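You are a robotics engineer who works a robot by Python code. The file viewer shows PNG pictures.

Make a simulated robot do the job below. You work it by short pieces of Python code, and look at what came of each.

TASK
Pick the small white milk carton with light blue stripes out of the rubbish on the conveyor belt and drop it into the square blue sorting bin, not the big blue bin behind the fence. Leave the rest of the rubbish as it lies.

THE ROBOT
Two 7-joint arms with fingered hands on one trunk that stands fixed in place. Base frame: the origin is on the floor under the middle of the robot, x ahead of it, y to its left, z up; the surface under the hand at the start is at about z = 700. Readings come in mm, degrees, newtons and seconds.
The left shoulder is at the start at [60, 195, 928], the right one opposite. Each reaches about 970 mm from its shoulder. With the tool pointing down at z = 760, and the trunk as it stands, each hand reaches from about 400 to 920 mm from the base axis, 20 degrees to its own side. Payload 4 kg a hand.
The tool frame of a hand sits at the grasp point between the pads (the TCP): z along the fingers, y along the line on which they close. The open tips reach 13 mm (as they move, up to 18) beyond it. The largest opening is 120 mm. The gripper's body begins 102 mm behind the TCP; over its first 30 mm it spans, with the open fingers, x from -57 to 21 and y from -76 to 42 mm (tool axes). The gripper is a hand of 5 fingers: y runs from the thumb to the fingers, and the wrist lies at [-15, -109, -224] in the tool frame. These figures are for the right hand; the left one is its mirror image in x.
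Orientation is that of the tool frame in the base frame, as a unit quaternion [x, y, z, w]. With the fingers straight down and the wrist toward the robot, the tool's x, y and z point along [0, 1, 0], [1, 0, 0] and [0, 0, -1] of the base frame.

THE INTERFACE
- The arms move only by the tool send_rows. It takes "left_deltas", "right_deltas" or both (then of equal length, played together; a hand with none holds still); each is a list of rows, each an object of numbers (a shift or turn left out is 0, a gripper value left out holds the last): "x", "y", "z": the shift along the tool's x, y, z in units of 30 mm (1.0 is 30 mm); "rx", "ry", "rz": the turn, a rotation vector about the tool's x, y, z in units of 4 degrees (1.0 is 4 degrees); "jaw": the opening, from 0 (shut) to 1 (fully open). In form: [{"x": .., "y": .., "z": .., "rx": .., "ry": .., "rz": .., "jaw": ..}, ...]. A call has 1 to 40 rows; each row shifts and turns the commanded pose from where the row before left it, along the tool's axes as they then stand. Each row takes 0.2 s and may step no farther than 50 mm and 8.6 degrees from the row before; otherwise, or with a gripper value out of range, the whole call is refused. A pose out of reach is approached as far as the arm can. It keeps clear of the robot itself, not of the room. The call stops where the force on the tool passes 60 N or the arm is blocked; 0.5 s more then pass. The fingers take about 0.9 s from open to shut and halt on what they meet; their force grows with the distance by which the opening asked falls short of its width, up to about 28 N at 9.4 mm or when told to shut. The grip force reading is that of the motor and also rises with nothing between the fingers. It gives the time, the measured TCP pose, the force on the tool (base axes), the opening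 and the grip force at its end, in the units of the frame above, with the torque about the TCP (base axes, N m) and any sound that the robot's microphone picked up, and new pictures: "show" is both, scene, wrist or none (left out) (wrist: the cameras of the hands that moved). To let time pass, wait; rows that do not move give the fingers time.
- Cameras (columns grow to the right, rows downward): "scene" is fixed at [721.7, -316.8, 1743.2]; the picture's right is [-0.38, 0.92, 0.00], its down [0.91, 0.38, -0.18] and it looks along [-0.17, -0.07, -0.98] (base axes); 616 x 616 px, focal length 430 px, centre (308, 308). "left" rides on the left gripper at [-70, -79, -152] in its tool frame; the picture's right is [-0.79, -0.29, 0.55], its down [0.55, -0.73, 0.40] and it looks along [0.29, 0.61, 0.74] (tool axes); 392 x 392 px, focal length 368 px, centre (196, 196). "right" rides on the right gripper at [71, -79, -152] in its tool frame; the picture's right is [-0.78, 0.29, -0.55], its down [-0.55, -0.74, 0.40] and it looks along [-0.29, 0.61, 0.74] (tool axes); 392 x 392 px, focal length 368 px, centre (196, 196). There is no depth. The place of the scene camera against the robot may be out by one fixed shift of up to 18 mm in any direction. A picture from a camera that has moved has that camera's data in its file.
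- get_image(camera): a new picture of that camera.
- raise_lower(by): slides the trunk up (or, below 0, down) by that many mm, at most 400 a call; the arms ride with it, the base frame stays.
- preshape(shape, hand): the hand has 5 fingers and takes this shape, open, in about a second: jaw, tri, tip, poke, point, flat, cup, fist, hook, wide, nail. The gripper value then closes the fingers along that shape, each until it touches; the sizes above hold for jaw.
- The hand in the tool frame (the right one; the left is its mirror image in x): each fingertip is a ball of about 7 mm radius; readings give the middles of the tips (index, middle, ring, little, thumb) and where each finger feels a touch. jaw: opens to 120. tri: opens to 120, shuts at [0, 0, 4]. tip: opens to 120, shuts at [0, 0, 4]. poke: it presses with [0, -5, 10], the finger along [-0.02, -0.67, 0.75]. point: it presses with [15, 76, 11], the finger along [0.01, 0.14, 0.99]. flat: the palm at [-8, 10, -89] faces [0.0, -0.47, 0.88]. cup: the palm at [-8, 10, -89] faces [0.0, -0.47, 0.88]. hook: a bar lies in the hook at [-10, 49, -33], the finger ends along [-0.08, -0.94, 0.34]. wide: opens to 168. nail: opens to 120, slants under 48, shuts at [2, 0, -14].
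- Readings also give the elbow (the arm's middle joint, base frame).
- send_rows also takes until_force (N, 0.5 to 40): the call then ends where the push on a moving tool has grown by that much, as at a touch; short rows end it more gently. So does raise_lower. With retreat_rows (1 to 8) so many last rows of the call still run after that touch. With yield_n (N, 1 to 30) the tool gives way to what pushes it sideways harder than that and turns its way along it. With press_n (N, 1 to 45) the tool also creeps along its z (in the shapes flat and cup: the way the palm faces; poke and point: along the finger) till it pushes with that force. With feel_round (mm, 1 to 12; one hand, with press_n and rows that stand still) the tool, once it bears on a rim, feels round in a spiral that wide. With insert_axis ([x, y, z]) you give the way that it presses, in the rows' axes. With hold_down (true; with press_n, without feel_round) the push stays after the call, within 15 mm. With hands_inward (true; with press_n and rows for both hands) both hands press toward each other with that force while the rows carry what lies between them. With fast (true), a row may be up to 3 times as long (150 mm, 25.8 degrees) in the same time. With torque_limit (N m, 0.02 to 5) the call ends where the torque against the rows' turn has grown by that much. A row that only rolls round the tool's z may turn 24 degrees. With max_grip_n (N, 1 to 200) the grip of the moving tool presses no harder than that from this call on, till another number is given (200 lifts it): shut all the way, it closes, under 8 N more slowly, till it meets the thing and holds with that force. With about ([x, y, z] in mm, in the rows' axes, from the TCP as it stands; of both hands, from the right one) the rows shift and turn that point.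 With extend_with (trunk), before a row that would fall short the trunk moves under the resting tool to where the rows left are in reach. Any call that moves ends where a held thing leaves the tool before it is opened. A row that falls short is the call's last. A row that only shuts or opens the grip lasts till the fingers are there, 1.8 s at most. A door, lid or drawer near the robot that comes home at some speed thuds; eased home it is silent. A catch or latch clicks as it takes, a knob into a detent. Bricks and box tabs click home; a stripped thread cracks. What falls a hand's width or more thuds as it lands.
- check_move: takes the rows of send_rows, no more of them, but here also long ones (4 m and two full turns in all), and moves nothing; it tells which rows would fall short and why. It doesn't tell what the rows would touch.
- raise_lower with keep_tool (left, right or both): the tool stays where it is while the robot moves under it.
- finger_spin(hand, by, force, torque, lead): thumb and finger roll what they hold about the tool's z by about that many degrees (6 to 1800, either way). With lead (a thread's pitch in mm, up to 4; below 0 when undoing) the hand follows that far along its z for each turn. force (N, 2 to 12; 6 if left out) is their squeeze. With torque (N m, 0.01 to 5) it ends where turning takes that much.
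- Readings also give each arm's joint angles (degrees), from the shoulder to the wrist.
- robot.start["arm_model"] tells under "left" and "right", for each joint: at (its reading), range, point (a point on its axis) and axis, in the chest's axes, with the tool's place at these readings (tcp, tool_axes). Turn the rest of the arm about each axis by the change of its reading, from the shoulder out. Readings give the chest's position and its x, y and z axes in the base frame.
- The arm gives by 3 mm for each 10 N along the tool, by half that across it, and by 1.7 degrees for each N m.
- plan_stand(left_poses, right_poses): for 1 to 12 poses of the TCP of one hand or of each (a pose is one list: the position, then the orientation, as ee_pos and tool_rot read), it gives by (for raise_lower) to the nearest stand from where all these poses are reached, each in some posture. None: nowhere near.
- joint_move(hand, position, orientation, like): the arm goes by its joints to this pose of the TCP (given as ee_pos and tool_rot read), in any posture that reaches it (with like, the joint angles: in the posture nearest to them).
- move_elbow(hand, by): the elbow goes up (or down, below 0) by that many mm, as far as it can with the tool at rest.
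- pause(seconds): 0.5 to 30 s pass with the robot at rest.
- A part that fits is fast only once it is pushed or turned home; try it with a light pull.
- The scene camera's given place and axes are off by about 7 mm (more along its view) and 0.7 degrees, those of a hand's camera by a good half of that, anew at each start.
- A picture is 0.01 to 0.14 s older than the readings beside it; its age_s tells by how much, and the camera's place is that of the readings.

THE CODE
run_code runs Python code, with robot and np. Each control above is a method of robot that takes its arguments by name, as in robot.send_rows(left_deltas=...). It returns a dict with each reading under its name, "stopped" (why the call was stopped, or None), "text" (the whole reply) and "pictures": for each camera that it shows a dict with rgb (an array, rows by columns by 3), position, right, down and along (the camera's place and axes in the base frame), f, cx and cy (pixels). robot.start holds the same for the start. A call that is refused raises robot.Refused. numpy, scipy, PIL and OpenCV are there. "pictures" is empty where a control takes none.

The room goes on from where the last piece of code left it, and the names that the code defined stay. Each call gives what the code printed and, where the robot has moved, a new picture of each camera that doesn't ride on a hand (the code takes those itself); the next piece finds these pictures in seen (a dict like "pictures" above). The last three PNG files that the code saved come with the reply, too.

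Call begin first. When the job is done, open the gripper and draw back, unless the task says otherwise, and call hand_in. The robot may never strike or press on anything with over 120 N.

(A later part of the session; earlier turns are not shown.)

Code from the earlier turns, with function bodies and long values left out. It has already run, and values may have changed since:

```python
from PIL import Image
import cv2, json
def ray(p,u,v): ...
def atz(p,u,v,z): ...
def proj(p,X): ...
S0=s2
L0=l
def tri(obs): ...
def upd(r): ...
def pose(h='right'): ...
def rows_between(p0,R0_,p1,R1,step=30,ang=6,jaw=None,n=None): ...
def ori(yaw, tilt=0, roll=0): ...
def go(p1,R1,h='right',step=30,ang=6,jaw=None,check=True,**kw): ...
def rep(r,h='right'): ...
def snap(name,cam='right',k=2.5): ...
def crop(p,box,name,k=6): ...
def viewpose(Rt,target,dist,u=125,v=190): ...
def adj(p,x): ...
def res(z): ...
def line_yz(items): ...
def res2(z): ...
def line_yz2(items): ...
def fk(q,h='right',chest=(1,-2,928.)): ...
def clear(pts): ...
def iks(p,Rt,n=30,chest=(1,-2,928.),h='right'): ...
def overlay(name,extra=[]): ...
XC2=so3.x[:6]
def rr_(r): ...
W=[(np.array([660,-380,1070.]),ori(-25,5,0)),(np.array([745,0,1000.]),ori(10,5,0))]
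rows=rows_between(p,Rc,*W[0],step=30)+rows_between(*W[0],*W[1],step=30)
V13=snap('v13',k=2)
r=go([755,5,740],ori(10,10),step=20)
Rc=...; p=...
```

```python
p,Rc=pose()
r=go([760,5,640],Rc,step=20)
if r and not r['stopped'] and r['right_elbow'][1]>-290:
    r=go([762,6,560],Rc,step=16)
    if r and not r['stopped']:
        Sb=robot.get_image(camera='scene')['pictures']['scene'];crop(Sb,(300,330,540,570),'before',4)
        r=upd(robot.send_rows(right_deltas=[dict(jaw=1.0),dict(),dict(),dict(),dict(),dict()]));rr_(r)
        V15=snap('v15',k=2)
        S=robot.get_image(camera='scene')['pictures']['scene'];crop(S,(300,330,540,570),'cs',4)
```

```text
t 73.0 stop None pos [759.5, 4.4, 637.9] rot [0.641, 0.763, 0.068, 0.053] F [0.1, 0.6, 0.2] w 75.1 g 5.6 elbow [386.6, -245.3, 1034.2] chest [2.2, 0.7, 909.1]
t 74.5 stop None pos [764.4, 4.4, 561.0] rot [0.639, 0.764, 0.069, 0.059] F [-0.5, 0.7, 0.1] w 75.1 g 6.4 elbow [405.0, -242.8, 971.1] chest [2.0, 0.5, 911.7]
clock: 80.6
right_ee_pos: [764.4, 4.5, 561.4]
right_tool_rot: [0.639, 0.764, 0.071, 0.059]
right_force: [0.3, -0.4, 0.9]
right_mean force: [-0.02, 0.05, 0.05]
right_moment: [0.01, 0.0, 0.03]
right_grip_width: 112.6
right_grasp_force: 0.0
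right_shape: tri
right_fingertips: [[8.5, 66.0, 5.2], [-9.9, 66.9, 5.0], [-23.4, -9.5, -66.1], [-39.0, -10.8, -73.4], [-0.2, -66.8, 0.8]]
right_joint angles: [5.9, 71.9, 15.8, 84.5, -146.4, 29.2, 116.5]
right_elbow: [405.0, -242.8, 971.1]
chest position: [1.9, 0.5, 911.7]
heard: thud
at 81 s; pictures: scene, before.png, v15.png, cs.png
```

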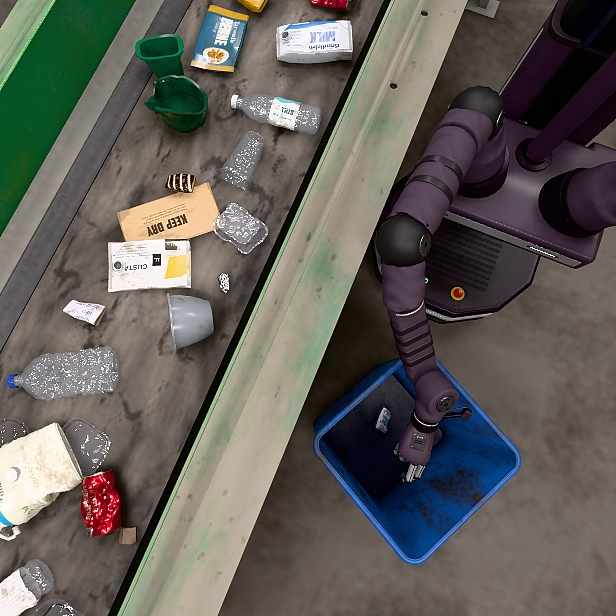

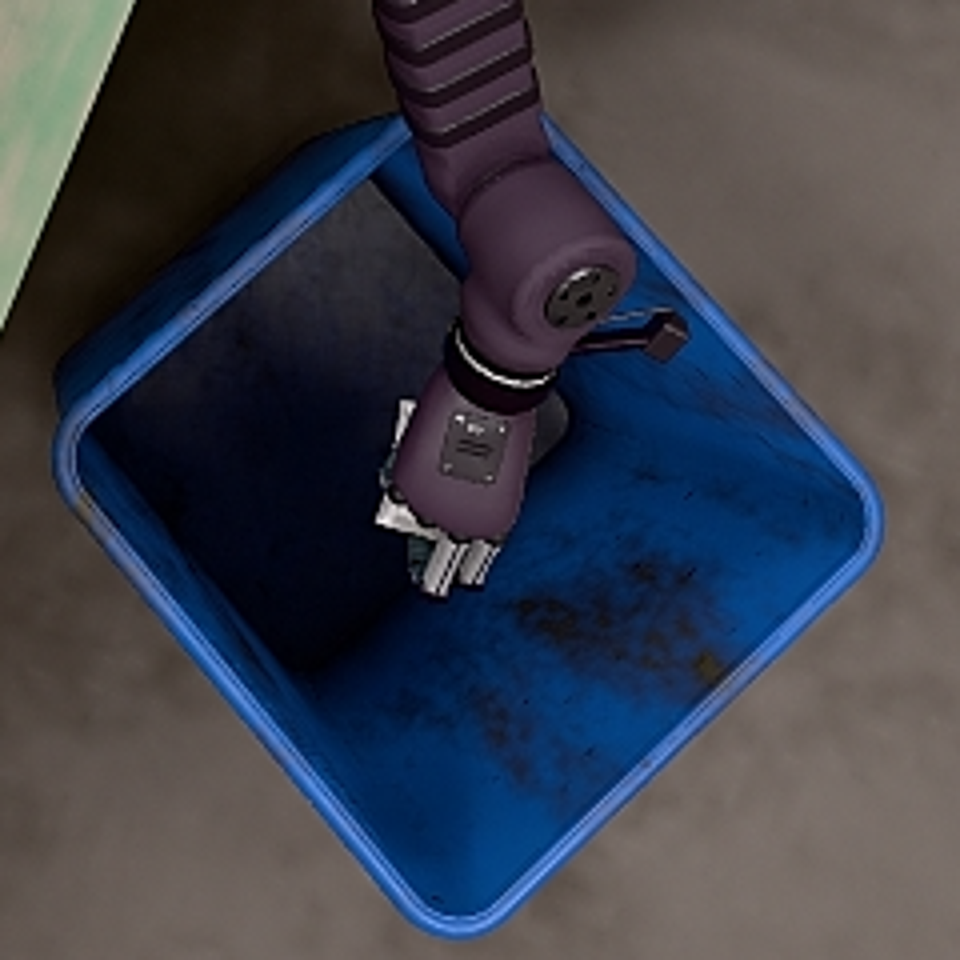

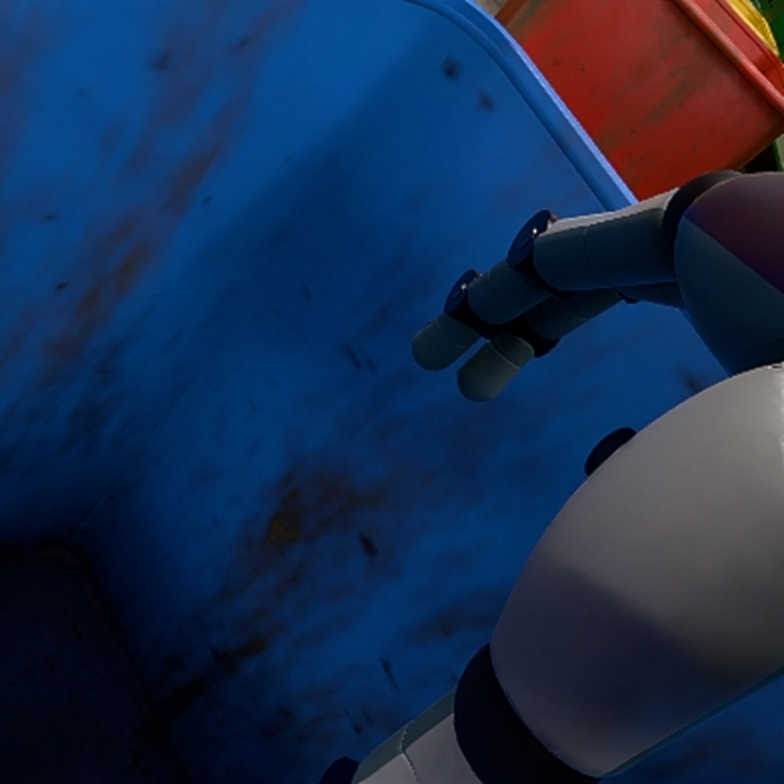

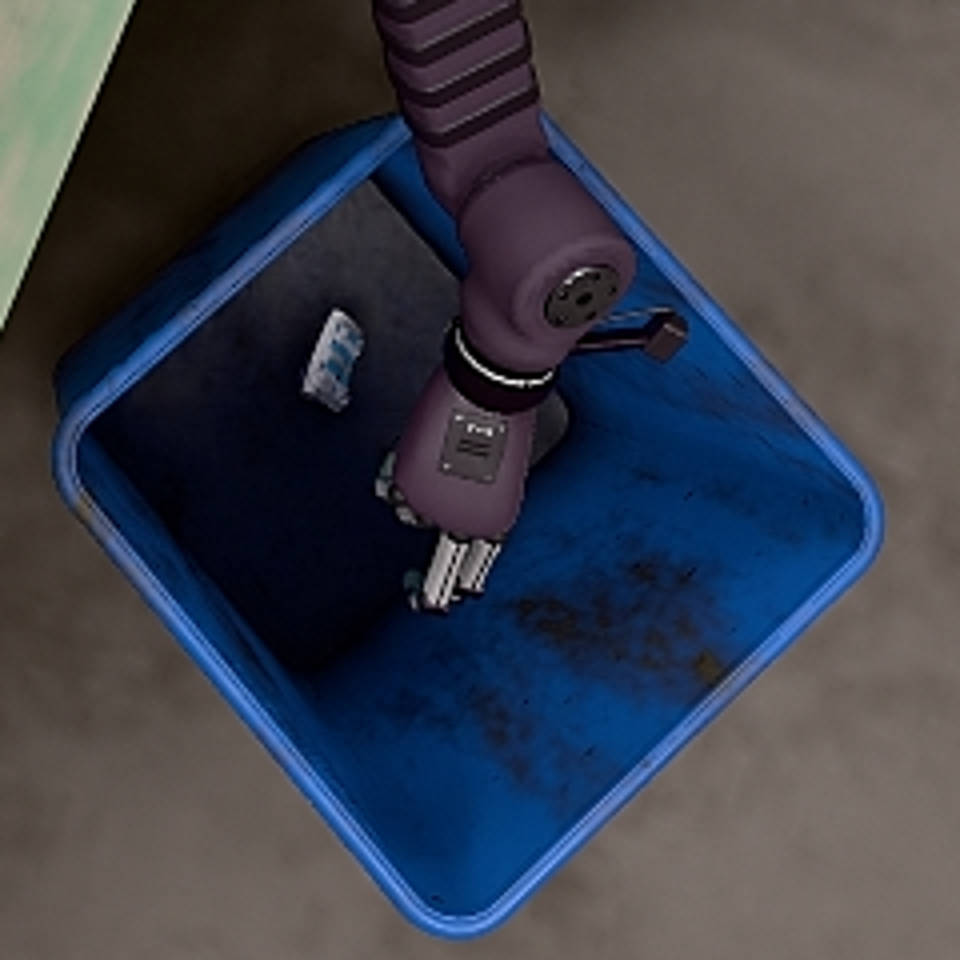

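```python
p,Rc=pose()
r=go([750,0,800],Rc,step=25)
if r and not r['stopped']: r=go([620,-80,960],ori(0,5),step=25)
r=upd(robot.pause(seconds=1.0));rr_(r)
SF=robot.get_image(camera='scene')['pictures']['scene']
d=np.abs(cv2.GaussianBlur(SF['rgb'],(3,3),0).astype(int)-cv2.GaussianBlur(S0['rgb'],(3,3),0)).max(2)
Image.fromarray(np.hstack([S0['rgb'],SF['rgb'],np.repeat(np.clip(d*3,0,255).astype(np.uint8)[...,None],3,2)])).save('cmp.png')
crop(SF,(300,330,540,570),'cs',4)
```

```text
t 85.8 stop None pos [749.7, -0.2, 799.8] rot [0.639, 0.764, 0.071, 0.059] F [-0.4, -0.5, -0.1] w 112.6 g 0.0 elbow [320.4, -225.7, 1145.4] chest [2.0, 1.3, 910.4]
t 88.3 stop None pos [621.3, -81.3, 960.7] rot [0.705, 0.708, 0.03, 0.028] F [-0.1, -0.1, 0.1] w 112.6 g 0.1 elbow [177.6, -276.5, 1234.9] chest [1.6, 1.1, 910.4]
clock: 89.3
right_ee_pos: [621.3, -81.1, 960.8]
right_tool_rot: [0.705, 0.708, 0.028, 0.028]
right_force: [0.1, 0.3, 0.7]
right_mean force: [-0.2, 0.13, -0.06]
right_moment: [0.02, -0.01, 0.01]
right_grip_width: 112.6
right_grasp_force: 0.1
right_shape: tri
right_fingertips: [[9.4, 65.8, 5.2], [-9.9, 66.9, 5.0], [-23.4, -9.5, -66.1], [-39.0, -10.8, -73.4], [-0.2, -66.8, 0.8]]
right_joint angles: [-10.7, 14.5, 18.3, 109.6, -63.5, 41.5, 63.8]
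right_elbow: [181.2, -277.8, 1233.9]
chest position: [1.6, 1.1, 910.5]
at 90 s; pictures: scene, cmp.png, cs.png
```

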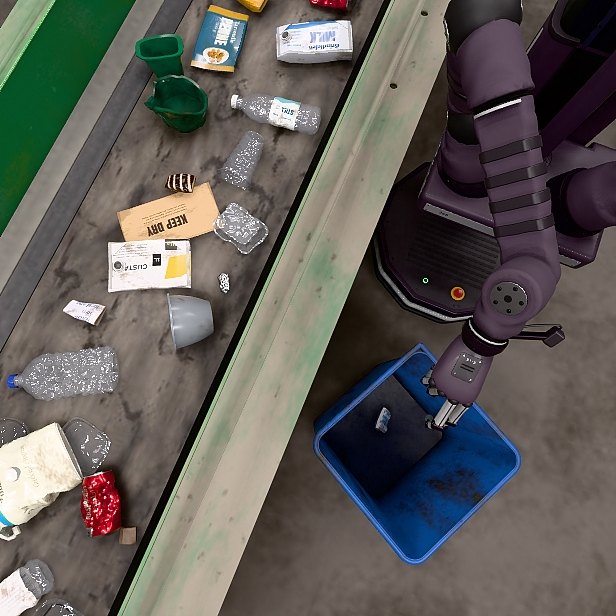

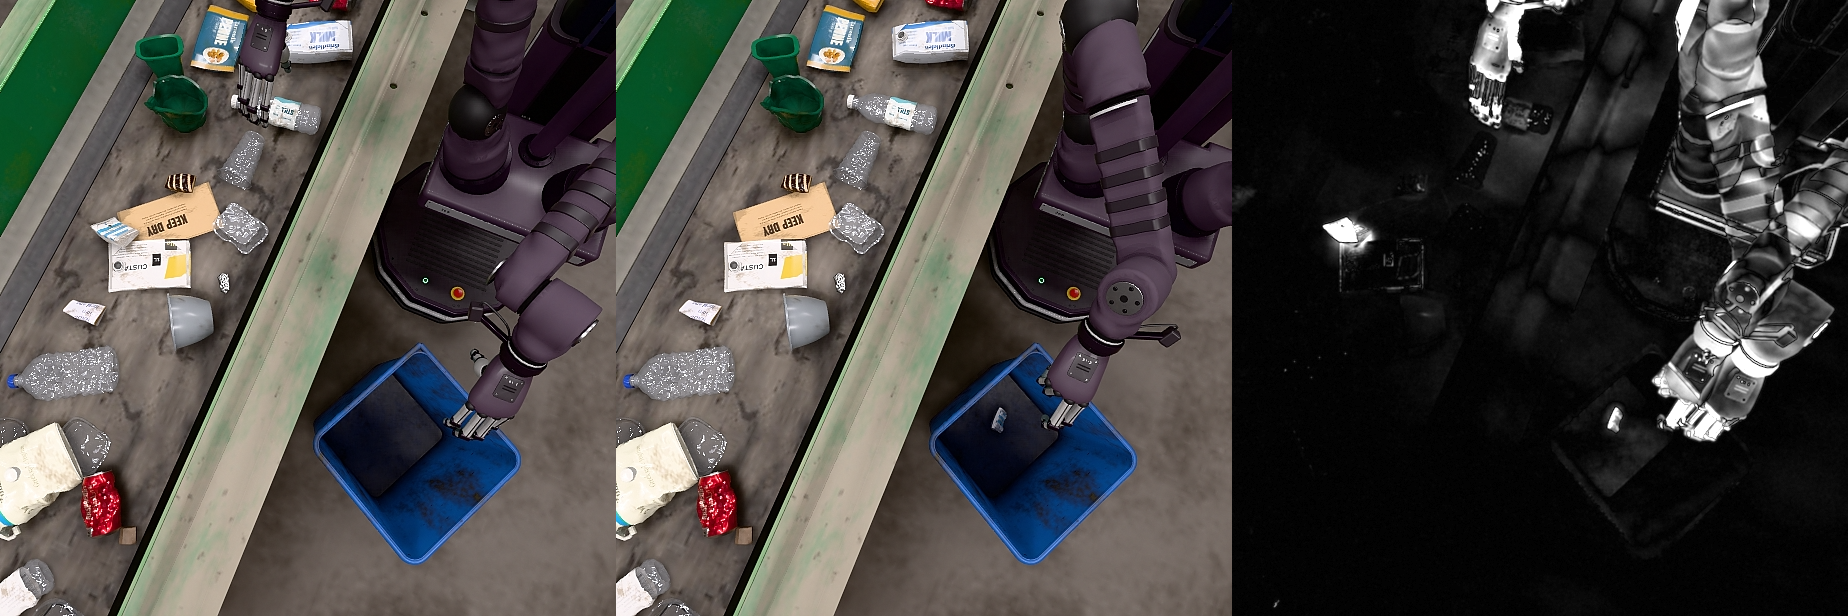

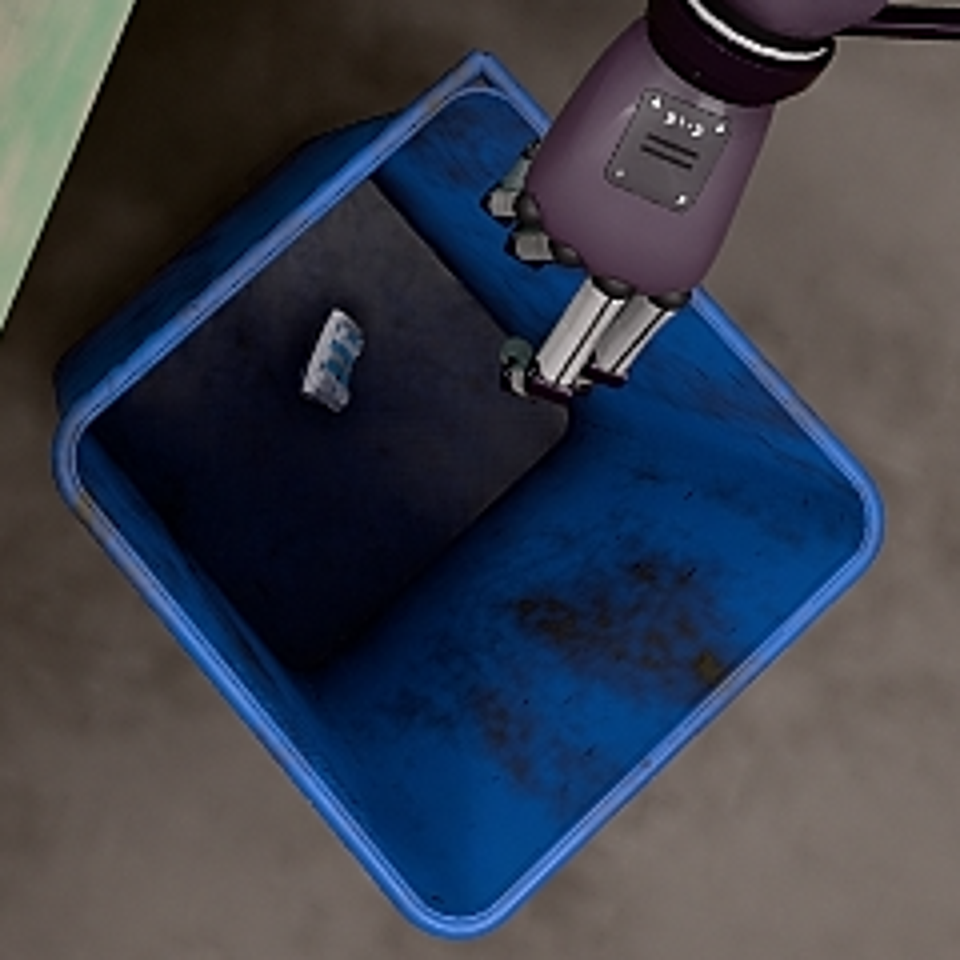

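Request:
hand_in()

```text
Handed in.
```

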